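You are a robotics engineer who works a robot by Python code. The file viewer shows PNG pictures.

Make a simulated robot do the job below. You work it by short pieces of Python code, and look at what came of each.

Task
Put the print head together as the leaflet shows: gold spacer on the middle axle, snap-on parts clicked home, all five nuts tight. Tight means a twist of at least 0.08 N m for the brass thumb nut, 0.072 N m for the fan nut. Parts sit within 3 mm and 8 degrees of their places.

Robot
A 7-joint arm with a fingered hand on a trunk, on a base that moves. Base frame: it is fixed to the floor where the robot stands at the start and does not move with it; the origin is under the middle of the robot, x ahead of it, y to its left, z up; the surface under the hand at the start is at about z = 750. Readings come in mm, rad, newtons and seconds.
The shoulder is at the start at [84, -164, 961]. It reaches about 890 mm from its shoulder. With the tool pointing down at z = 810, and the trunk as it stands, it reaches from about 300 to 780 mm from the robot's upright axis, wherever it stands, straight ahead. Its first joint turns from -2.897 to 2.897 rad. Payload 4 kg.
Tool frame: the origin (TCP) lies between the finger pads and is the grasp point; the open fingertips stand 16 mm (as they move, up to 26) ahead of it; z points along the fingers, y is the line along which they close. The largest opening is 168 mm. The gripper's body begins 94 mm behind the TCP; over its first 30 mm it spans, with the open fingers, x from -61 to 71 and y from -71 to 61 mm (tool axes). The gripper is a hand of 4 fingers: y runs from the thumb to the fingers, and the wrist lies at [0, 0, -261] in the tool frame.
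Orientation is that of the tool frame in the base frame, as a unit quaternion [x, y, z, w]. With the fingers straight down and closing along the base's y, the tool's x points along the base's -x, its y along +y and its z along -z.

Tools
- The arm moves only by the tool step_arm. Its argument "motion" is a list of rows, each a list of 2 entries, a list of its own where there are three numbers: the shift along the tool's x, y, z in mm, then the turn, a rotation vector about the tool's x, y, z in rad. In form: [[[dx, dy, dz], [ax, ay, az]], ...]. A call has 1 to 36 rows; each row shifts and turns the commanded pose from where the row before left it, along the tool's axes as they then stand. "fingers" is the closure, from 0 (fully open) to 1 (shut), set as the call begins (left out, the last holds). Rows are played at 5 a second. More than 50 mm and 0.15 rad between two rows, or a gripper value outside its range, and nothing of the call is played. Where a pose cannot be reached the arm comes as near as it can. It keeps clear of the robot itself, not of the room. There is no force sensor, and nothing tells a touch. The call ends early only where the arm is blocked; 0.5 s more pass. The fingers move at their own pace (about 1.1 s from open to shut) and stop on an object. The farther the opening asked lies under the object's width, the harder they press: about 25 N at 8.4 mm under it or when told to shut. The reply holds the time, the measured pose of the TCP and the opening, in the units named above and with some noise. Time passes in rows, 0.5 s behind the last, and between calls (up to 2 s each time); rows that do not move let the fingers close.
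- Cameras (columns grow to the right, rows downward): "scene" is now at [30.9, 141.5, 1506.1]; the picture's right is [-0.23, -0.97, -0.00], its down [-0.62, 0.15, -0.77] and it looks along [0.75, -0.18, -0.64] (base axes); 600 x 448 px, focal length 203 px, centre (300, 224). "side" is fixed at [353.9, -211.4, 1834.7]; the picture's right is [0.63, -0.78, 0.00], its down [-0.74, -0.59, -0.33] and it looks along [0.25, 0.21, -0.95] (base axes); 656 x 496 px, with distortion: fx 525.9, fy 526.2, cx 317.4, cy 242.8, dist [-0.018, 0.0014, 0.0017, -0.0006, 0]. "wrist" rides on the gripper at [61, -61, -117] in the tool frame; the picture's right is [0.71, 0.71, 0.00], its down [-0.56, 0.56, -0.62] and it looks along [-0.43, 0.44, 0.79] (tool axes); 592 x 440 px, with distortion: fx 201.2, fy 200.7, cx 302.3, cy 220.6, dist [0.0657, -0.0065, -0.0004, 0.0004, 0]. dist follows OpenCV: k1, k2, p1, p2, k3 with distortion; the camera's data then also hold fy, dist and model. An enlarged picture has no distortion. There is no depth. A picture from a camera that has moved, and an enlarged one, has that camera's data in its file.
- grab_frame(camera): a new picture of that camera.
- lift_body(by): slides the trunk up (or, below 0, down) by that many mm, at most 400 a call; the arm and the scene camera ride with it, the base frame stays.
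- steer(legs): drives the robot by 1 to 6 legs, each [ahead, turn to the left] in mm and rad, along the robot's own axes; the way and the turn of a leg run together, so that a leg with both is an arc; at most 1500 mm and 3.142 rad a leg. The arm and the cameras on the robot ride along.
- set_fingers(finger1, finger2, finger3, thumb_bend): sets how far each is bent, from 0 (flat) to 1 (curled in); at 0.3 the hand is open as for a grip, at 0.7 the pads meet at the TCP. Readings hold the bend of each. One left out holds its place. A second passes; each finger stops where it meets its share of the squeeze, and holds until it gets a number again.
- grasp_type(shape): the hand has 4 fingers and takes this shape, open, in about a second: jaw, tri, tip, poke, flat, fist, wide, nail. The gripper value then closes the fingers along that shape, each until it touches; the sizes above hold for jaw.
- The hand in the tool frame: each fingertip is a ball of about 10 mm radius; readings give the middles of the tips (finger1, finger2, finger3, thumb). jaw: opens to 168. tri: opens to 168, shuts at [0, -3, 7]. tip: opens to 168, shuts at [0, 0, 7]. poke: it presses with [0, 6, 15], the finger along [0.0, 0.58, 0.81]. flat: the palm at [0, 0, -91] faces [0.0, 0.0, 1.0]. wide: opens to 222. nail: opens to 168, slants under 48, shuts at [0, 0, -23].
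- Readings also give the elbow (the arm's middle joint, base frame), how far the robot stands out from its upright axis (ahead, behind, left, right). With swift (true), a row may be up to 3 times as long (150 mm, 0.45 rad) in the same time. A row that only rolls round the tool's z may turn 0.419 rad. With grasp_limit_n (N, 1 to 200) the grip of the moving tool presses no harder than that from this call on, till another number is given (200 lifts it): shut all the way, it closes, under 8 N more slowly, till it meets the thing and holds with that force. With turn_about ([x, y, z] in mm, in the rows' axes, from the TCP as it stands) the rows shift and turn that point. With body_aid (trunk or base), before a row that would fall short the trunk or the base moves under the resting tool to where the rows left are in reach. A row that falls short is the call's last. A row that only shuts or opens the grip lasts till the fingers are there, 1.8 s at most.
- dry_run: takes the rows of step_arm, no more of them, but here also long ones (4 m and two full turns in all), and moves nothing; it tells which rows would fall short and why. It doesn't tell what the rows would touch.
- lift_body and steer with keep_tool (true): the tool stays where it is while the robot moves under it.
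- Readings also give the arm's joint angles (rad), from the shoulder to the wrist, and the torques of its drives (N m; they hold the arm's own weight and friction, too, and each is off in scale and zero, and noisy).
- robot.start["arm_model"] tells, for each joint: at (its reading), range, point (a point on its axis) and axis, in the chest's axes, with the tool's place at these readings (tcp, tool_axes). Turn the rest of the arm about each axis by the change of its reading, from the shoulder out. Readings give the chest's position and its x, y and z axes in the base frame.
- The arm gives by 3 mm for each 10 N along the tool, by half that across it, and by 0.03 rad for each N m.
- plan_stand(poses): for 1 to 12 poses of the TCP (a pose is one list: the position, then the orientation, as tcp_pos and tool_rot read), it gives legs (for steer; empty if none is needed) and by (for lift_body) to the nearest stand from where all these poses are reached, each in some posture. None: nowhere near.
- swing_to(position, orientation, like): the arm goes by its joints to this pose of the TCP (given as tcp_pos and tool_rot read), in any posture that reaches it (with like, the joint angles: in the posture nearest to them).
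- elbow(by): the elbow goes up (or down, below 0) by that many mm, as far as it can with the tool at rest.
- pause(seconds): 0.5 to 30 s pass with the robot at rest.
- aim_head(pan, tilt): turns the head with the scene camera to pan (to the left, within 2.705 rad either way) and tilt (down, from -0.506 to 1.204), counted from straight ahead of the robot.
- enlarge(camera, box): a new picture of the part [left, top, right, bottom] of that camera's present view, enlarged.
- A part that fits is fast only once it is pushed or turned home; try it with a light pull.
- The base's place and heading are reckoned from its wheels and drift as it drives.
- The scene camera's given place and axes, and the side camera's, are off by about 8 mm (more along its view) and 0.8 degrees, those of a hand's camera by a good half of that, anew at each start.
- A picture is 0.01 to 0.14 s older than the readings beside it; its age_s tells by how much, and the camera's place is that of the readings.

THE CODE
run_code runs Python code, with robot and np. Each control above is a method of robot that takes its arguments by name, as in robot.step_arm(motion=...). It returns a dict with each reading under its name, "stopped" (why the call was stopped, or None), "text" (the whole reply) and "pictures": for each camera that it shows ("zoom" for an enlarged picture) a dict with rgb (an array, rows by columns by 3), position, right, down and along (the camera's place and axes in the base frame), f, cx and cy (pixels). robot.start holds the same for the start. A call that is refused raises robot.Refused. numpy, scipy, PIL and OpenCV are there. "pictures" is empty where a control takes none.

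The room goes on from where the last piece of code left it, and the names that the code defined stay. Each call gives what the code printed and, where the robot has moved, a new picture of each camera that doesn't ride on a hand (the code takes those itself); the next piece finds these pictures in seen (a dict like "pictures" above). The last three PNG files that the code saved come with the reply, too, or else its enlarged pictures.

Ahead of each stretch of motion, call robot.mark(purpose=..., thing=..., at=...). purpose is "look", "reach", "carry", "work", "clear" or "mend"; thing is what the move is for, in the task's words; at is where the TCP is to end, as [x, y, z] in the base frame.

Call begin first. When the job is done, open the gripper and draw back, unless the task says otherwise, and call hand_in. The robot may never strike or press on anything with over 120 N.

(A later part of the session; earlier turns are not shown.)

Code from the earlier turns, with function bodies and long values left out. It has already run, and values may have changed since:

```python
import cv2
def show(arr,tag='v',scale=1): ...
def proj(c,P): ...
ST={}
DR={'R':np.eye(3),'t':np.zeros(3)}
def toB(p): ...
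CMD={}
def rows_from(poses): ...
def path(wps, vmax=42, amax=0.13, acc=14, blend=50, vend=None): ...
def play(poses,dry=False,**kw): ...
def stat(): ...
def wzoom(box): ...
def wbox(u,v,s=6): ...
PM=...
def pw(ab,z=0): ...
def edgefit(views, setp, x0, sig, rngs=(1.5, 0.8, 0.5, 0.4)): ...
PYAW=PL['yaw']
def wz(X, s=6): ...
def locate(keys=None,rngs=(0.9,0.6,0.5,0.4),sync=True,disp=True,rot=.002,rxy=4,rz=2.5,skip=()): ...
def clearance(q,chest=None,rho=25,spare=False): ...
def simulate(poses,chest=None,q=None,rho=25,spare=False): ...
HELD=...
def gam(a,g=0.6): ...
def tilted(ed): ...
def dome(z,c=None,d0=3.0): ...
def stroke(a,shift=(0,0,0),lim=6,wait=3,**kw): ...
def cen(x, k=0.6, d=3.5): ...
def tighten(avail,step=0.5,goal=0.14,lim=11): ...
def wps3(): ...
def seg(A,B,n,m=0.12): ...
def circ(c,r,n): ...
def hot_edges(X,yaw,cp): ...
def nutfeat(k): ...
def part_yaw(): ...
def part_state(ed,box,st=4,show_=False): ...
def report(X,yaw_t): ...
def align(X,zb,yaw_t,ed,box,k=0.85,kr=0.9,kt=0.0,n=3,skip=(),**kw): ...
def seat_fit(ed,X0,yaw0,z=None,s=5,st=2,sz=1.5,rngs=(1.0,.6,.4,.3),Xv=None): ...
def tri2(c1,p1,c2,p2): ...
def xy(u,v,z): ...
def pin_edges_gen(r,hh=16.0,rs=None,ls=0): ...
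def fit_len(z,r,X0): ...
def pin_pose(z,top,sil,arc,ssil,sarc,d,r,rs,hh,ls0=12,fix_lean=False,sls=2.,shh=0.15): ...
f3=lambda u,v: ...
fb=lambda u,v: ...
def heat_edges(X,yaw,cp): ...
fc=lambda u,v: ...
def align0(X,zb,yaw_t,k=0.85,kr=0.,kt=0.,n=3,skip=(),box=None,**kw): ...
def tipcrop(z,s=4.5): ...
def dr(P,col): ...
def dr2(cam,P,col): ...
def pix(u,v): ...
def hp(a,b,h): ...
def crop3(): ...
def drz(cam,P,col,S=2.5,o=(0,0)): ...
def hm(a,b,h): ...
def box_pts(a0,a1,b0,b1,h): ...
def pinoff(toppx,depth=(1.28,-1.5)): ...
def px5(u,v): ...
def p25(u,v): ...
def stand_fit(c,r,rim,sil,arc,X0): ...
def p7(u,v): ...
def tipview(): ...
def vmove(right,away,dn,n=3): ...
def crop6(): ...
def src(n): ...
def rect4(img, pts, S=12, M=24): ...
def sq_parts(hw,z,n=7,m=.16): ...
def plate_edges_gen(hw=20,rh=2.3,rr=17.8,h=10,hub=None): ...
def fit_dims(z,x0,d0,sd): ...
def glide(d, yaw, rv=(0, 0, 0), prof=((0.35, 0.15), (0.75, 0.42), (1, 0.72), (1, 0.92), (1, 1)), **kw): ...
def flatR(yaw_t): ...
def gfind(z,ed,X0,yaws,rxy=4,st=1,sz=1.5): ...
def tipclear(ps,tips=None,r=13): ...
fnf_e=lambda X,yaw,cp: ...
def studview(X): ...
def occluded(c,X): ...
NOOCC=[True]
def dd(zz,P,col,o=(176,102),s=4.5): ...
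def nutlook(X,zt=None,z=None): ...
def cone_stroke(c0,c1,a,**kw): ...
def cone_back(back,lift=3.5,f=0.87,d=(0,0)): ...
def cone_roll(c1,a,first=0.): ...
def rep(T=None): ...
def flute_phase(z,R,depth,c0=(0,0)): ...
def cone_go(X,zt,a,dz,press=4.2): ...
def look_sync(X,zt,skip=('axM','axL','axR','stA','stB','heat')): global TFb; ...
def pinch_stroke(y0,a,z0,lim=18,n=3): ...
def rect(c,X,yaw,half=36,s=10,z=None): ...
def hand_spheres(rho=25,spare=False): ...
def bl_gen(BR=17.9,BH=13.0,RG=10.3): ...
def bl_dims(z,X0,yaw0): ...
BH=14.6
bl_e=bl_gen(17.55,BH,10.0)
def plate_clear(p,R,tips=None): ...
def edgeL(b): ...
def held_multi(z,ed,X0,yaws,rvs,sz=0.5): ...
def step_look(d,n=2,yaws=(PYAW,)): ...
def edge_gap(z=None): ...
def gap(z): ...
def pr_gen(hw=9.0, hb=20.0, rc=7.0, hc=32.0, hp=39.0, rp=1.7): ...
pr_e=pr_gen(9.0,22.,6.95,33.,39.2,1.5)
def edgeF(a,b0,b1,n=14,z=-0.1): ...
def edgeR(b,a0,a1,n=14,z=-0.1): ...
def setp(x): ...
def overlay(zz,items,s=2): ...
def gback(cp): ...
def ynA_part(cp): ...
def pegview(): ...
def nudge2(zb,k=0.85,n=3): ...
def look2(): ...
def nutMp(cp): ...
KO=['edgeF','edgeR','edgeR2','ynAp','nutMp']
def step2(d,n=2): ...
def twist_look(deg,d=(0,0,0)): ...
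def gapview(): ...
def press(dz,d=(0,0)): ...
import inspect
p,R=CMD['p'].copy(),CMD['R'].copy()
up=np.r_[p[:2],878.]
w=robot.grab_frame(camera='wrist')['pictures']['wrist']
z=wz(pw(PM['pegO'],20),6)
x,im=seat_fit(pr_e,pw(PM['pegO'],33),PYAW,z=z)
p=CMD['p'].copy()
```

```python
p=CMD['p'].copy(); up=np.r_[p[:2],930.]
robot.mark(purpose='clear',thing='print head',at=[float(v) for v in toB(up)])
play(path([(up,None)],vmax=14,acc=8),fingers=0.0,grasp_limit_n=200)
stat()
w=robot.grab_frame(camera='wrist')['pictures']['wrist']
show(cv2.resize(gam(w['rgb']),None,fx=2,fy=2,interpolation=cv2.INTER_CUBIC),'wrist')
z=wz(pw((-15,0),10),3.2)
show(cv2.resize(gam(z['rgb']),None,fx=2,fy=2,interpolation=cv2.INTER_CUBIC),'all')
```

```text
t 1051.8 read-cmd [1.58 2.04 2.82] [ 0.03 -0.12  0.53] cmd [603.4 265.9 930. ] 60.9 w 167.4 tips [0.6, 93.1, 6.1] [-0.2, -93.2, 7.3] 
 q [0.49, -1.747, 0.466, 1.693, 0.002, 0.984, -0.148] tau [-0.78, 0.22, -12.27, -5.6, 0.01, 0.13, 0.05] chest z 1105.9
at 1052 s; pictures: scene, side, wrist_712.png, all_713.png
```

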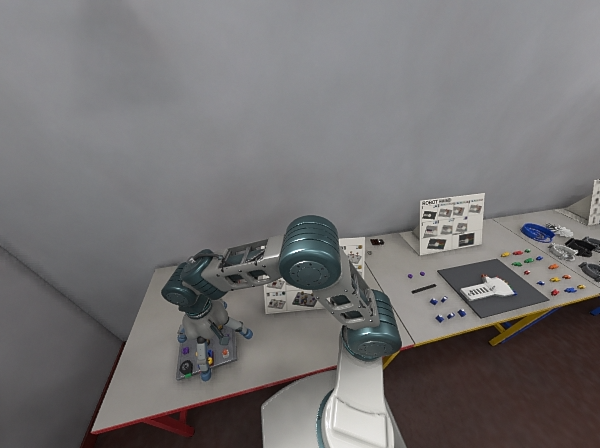

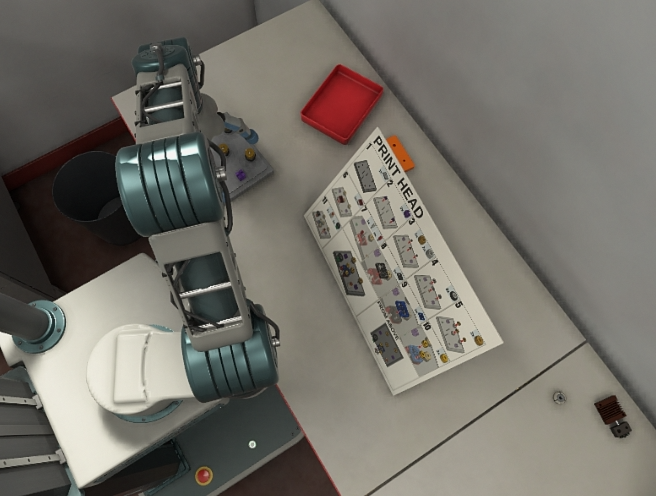

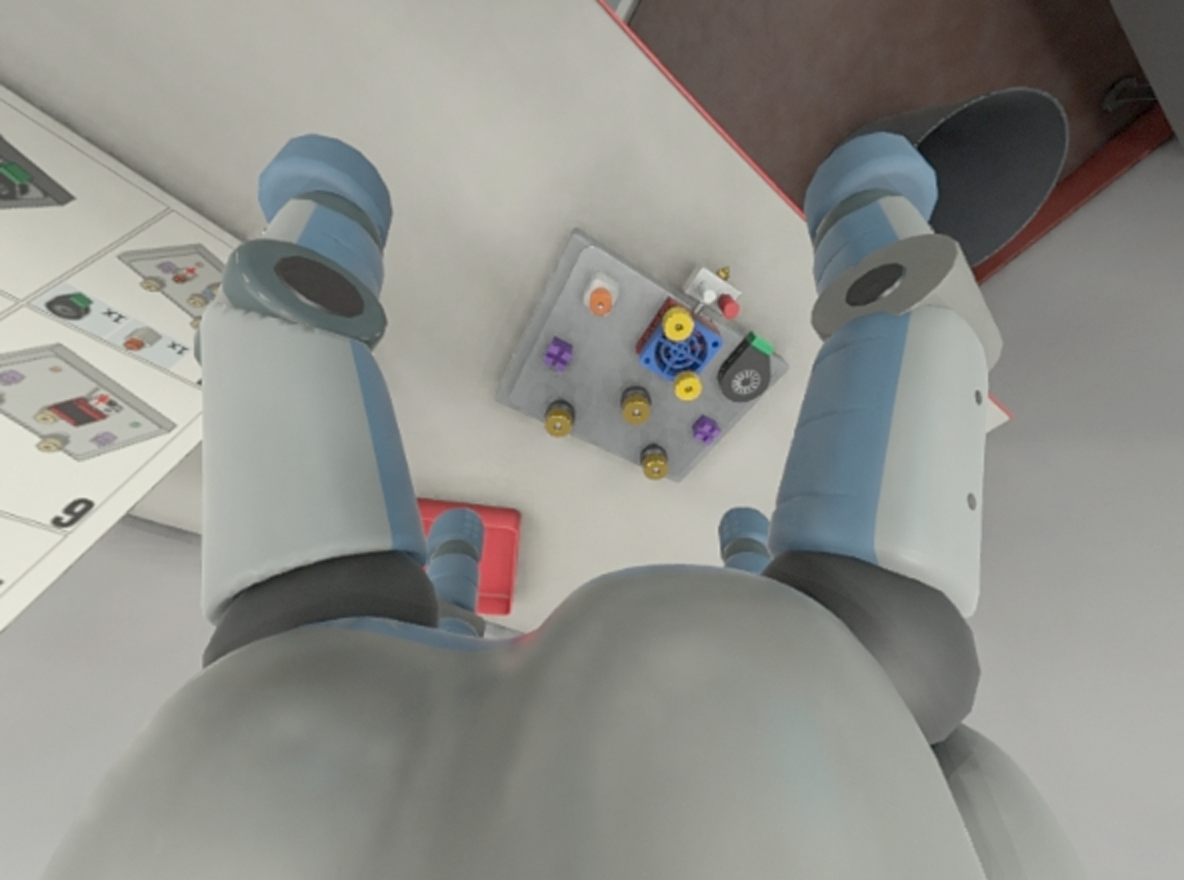

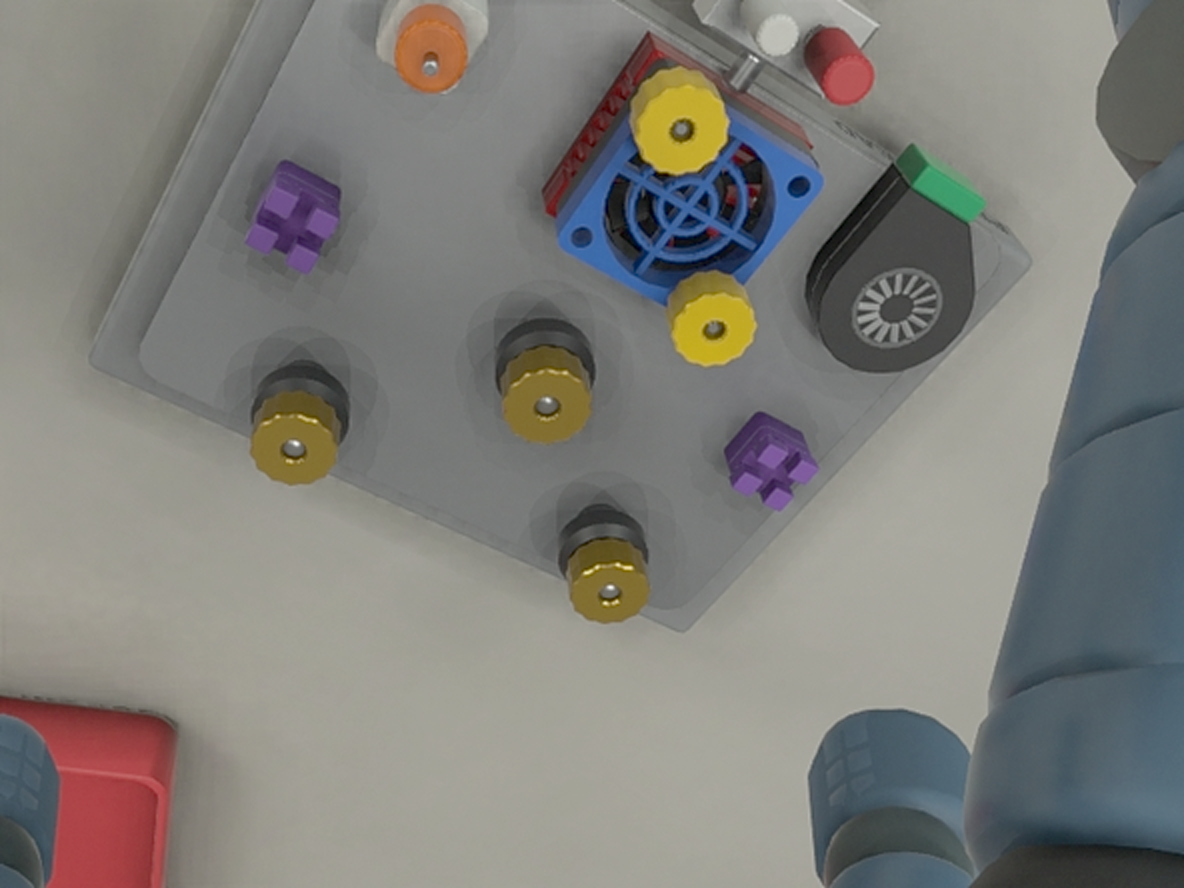

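```python
z=wzoom(wbox(322,177,3.3))
a=cv2.resize(gam(z['rgb']),None,fx=1.8,fy=1.8,interpolation=cv2.INTER_CUBIC); show(a,'all')
r=robot.enlarge(camera='side',box=[300,200,410,310]); b=r['pictures']['zoom']['rgb']
r=robot.enlarge(camera='side',box=[335,290,445,400]); c=r['pictures']['zoom']['rgb']
f=lambda im: cv2.resize(np.ascontiguousarray(np.rot90(im,1)),None,fx=1.8,fy=1.8,interpolation=cv2.INTER_CUBIC)
show(np.hstack([f(b),f(c)]),'leaf')
NOOCC[0]=False
try:
    locate(sync=False,skip=('axM','axL','axR','stA','stB','heat','pegG','pegO','edgeL','edgeF','edgeR','edgeR2','ynAp','nutMp'))
except Exception as e: print(e)
x,im=seat_fit(pr_e,pw(PM['pegO'],33),PYAW,s=6)
x,im2=seat_fit(bl_e,pw(PM['pegG'],BH),PYAW,s=6)
```

```text
sight [603.39 267.33 931.85] yaw 61.1 tilt [0.46 0.02] | -cmd [-0.01  1.43  1.85] 0.15 | -read [-1.59 -0.62 -0.98] 
   fix [-2.64  0.03 -0.7  -0.05 -0.36 -0.24] sd [0.78 0.56 0.54] {'clipR': 48, 'nutM': 36, 'ynB': 46, 'ynA': 46} rms 0.79
seat offset [-0.13 -0.42 -0.03  0.15  1.15 -1.39] n 74 rms 0.93
seat offset [-1.69 -2.07  3.44 -1.29  0.44 -1.64] n 77 rms 0.48
at 1052 s; pictures: all_714.png, leaf_715.png, loc_716.png
```

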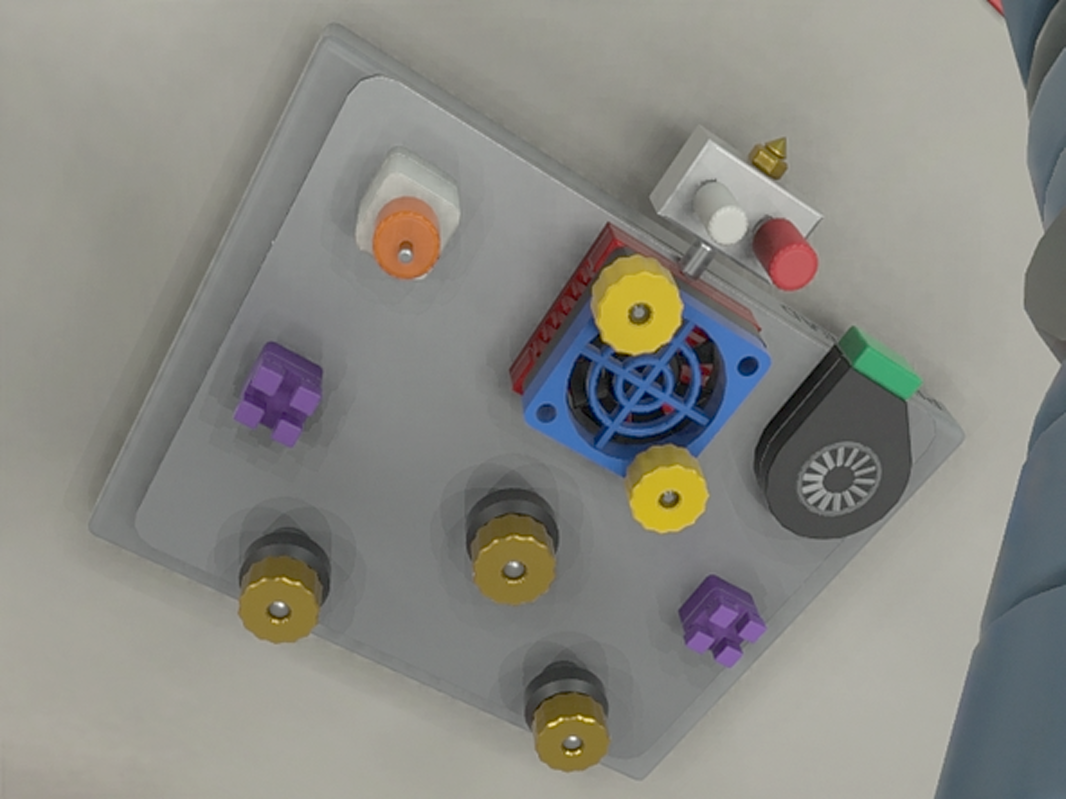

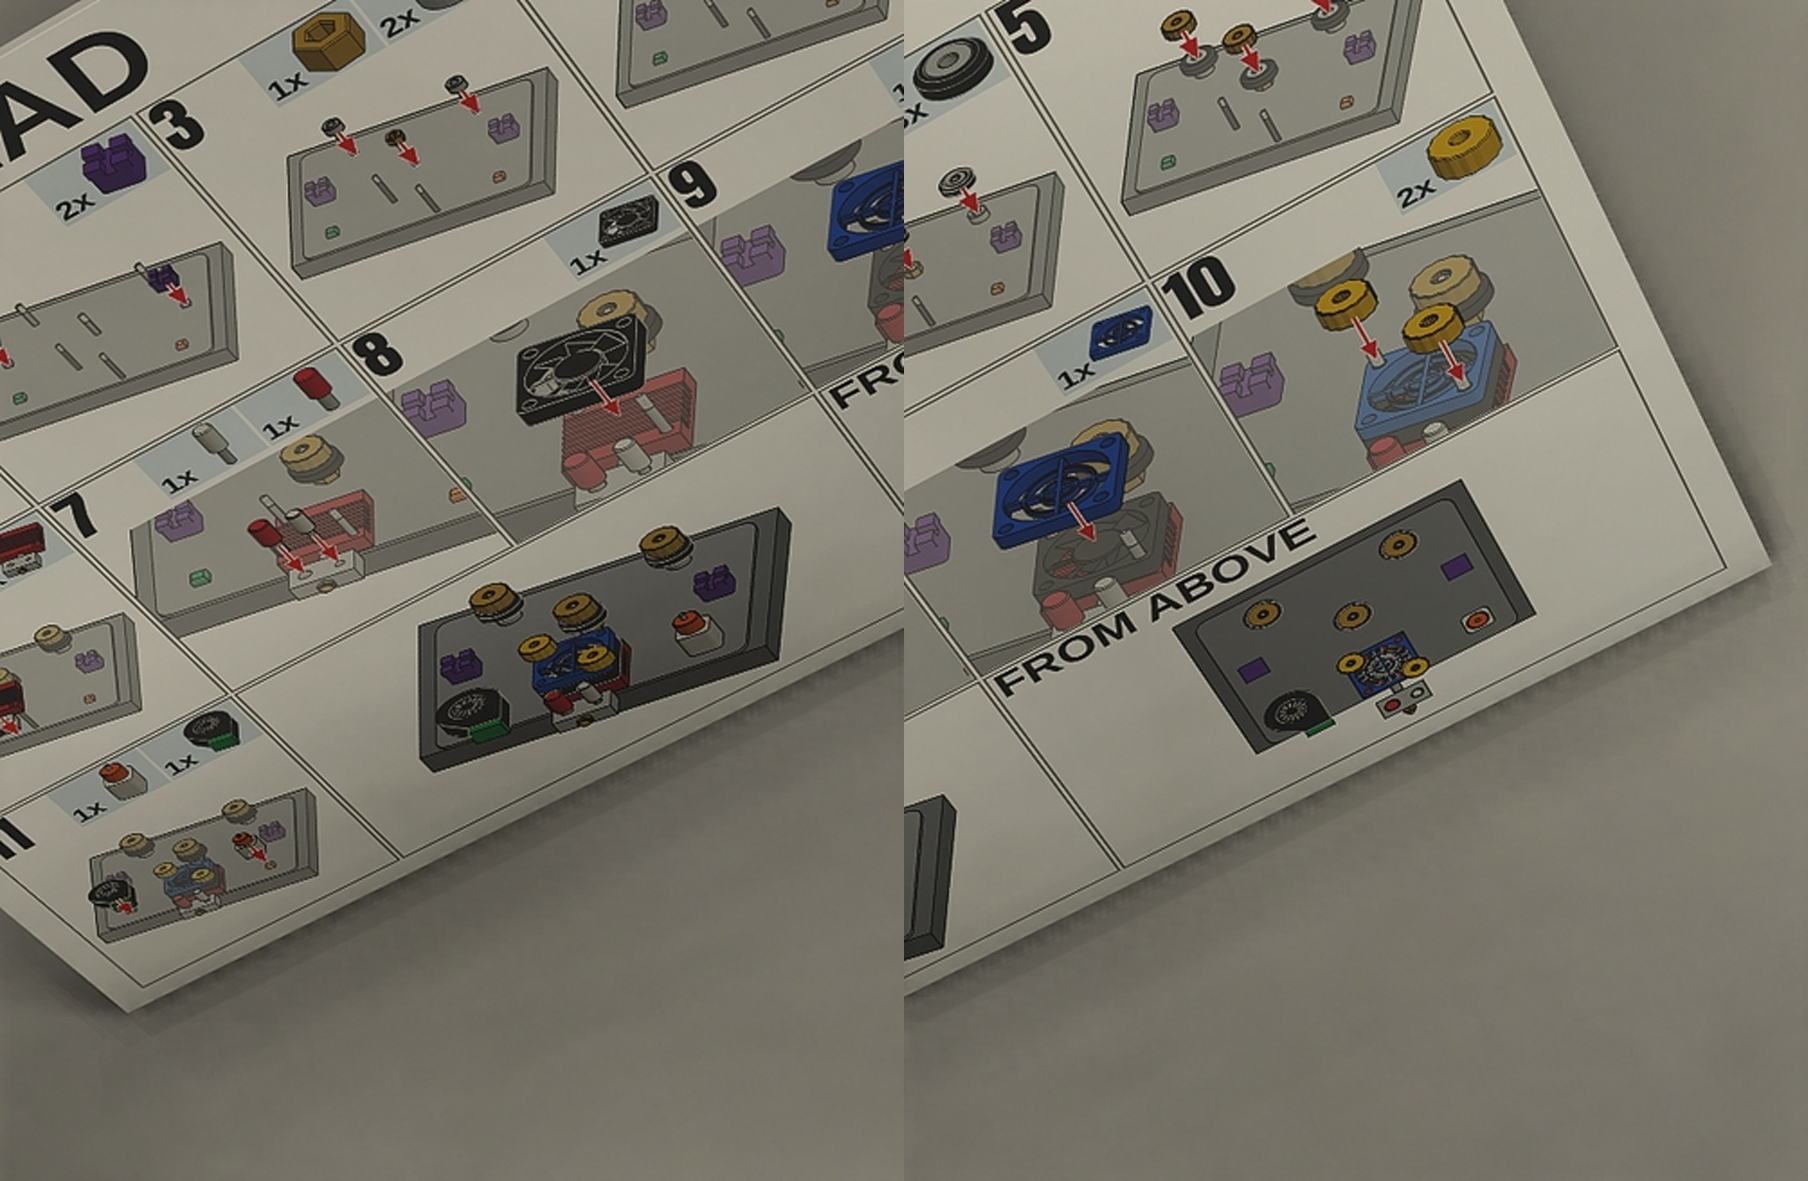

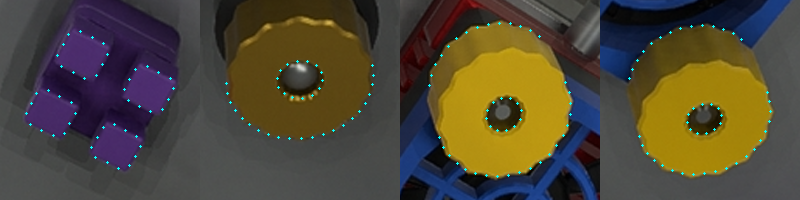

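```python
X0=pw(PM['pegG'],BH); z=wz(X0,6); cp=z['position']; v=(cp-X0)/np.linalg.norm(cp-X0)
print('view dir',v.round(2),'dist',np.linalg.norm(cp-X0).round(0),'across-view offset',(x[:3]-v*(x[:3]@v)).round(2))
st_={}; et=tilted(bl_e)
def setp(x_): st_['x']=x_
e=lambda cp: et(X0+st_['x'][:3],PYAW+st_['x'][3],cp,st_['x'][4:6])
for z0 in (0.,1.5,3.):
    xx,s_,meas=edgefit([((lambda x:z),e,False)],setp,np.array([0,0,z0,0,0,0.]),np.array([.1,.1,4,2,1,1]),rngs=(1.2,.8,.6,.4))
    print(z0,xx.round(2),meas[0][2].sum(),np.sqrt(np.mean(s_.fun[6:]**2)).round(2))
st_['x']=np.zeros(6)
im=gam(z['rgb']).copy(); im=cv2.resize(im,None,fx=2,fy=2,interpolation=cv2.INTER_CUBIC)
P,_,M=e(cp)
for u_,v_ in proj(z,P[M]): cv2.circle(im,(int(u_*2+.5),int(v_*2+.5)),2,(0,255,255),-1)
show(im,'blower')
```

```text
view dir [-0.36 -0.44  0.82] dist 322.0 across-view offset [-0.14 -0.14 -0.14]
0.0 [-1.71 -2.1   3.5  -1.23  0.44 -1.52] 77 0.48
1.5 [-0.06 -0.6   0.64  0.86  1.    0.22] 75 1.01
3.0 [ 0.13 -0.04  1.01  0.81  8.44  0.41] 50 1.42
at 1052 s; pictures: blower_717.png
```

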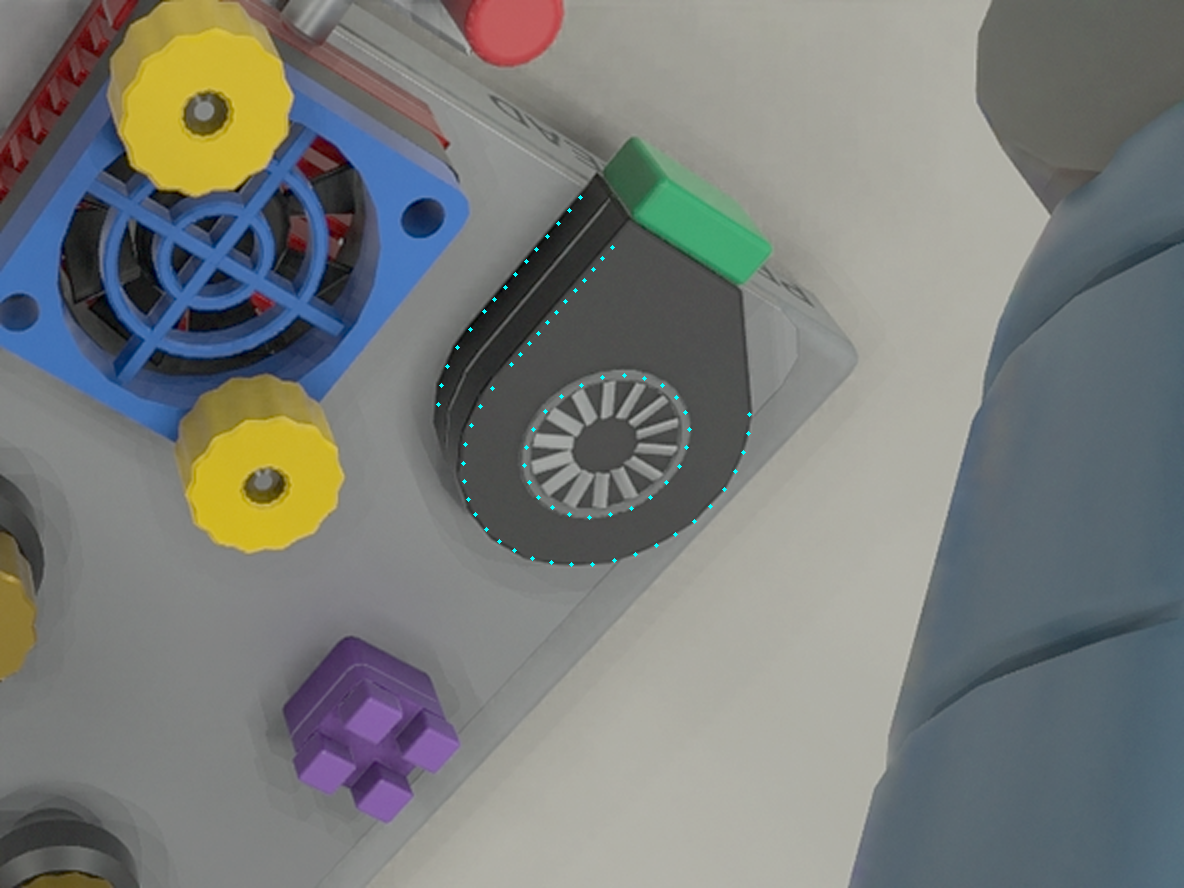

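```python
tgt=np.array([505.,195.,955.])
ps=path([(tgt,None)],vmax=35,acc=12); simulate(ps,rho=94)
print(robot.dry_run(motion=rows_from(ps))['text'][:60])
robot.mark(purpose='clear',thing='print head',at=[float(v) for v in toB(tgt)])
play(ps); stat()
w=robot.grab_frame(camera='wrist')['pictures']['wrist']
show(cv2.resize(gam(w['rgb']),None,fx=2,fy=2,interpolation=cv2.INTER_CUBIC),'wrist')
r=robot.enlarge(camera='scene',box=[155,305,265,390]); show(cv2.resize(gam(r['pictures']['zoom']['rgb']),None,fx=1.5,fy=1.5,interpolation=cv2.INTER_CUBIC),'scene')
```

```text
sim: end q [ 0.71 -2.05  0.15  2.06  0.    0.93 -0.06] err 0.0 min clearance (arm-leaf, arm-wall, hand-leaf, hand-wall) [272. 413. 152. 384.] at end [308. 475. 170. 447.]
every row is in reach
fingertips at the last pose, as now be
t 1053.4 read-cmd [ 2.47 -1.31  1.24] [ 0.14 -0.15  0.53] cmd [505. 195. 955.] 60.9 w 167.4 tips [0.3, 93.4, 7.1] [-0.2, -93.2, 7.3] 
 q [0.731, -2.058, 0.159, 2.044, 0.003, 0.935, -0.08] tau [-0.72, 0.42, -8.65, -5.56, -0.04, 0.1, 0.05] chest z 1105.5
at 1053 s; pictures: scene, side, wrist_718.png, scene_719.png
```

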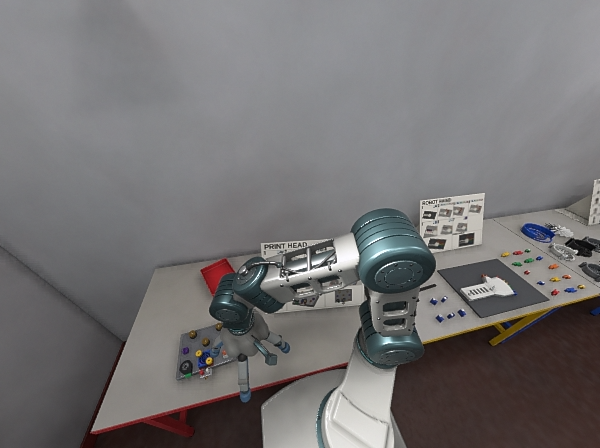

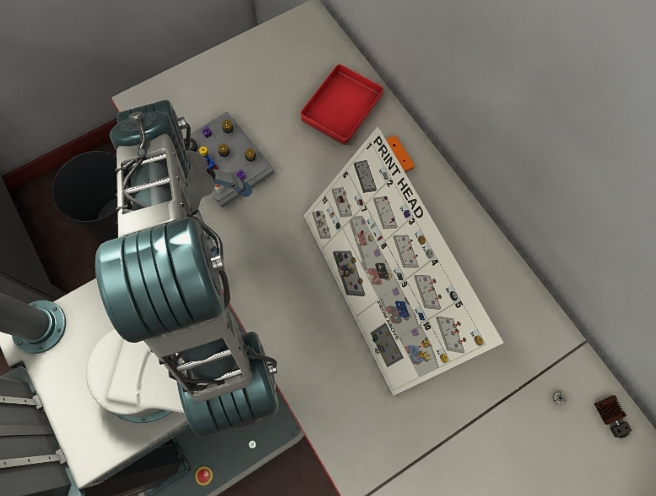

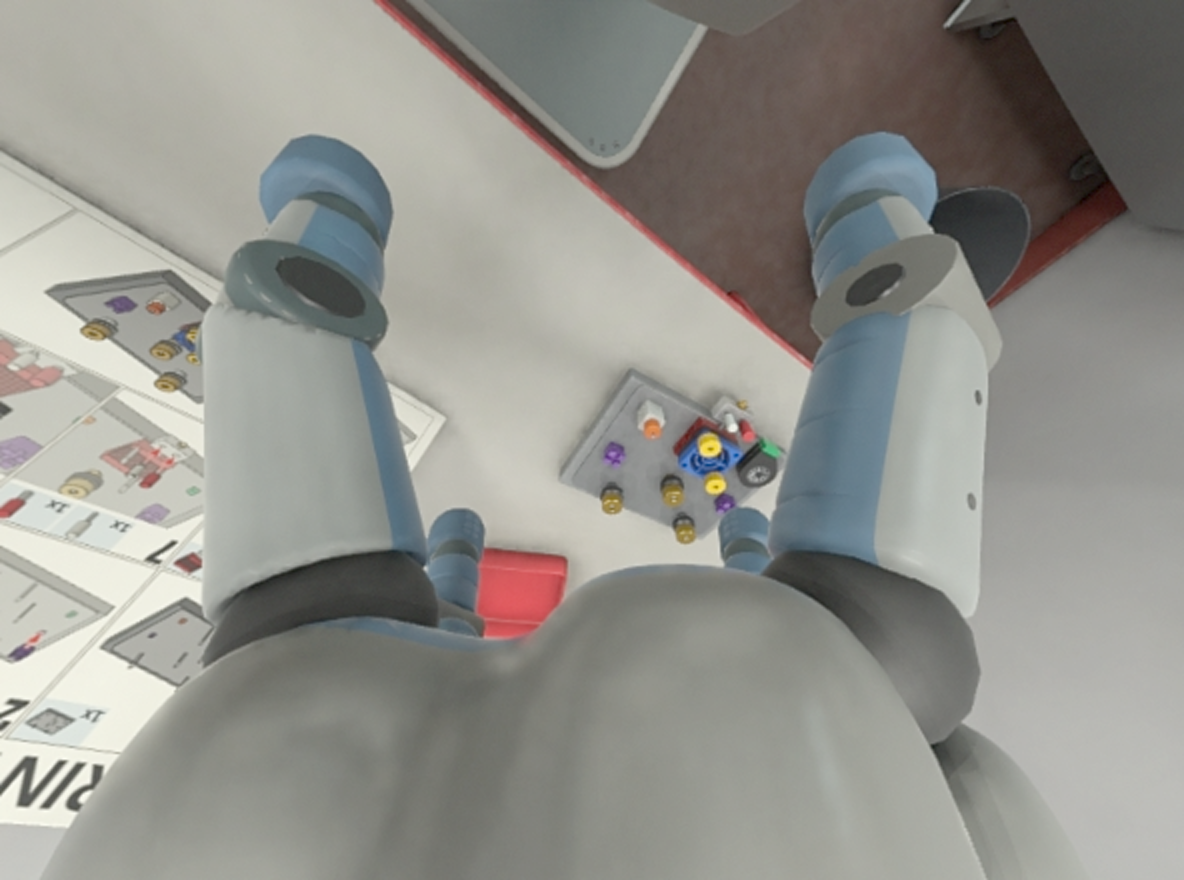

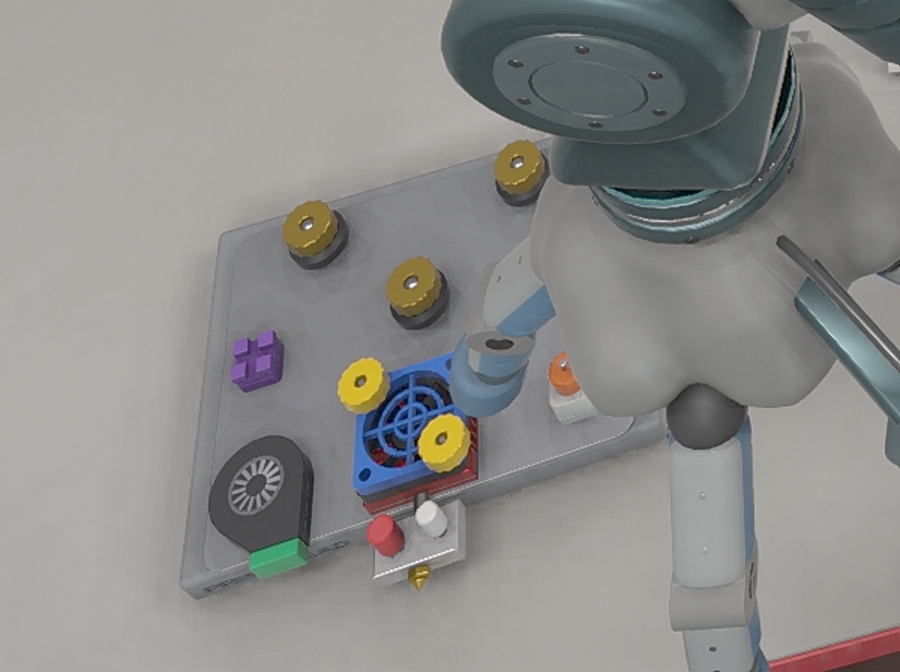

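Request:
hand_in()

```text
Handed in.
```

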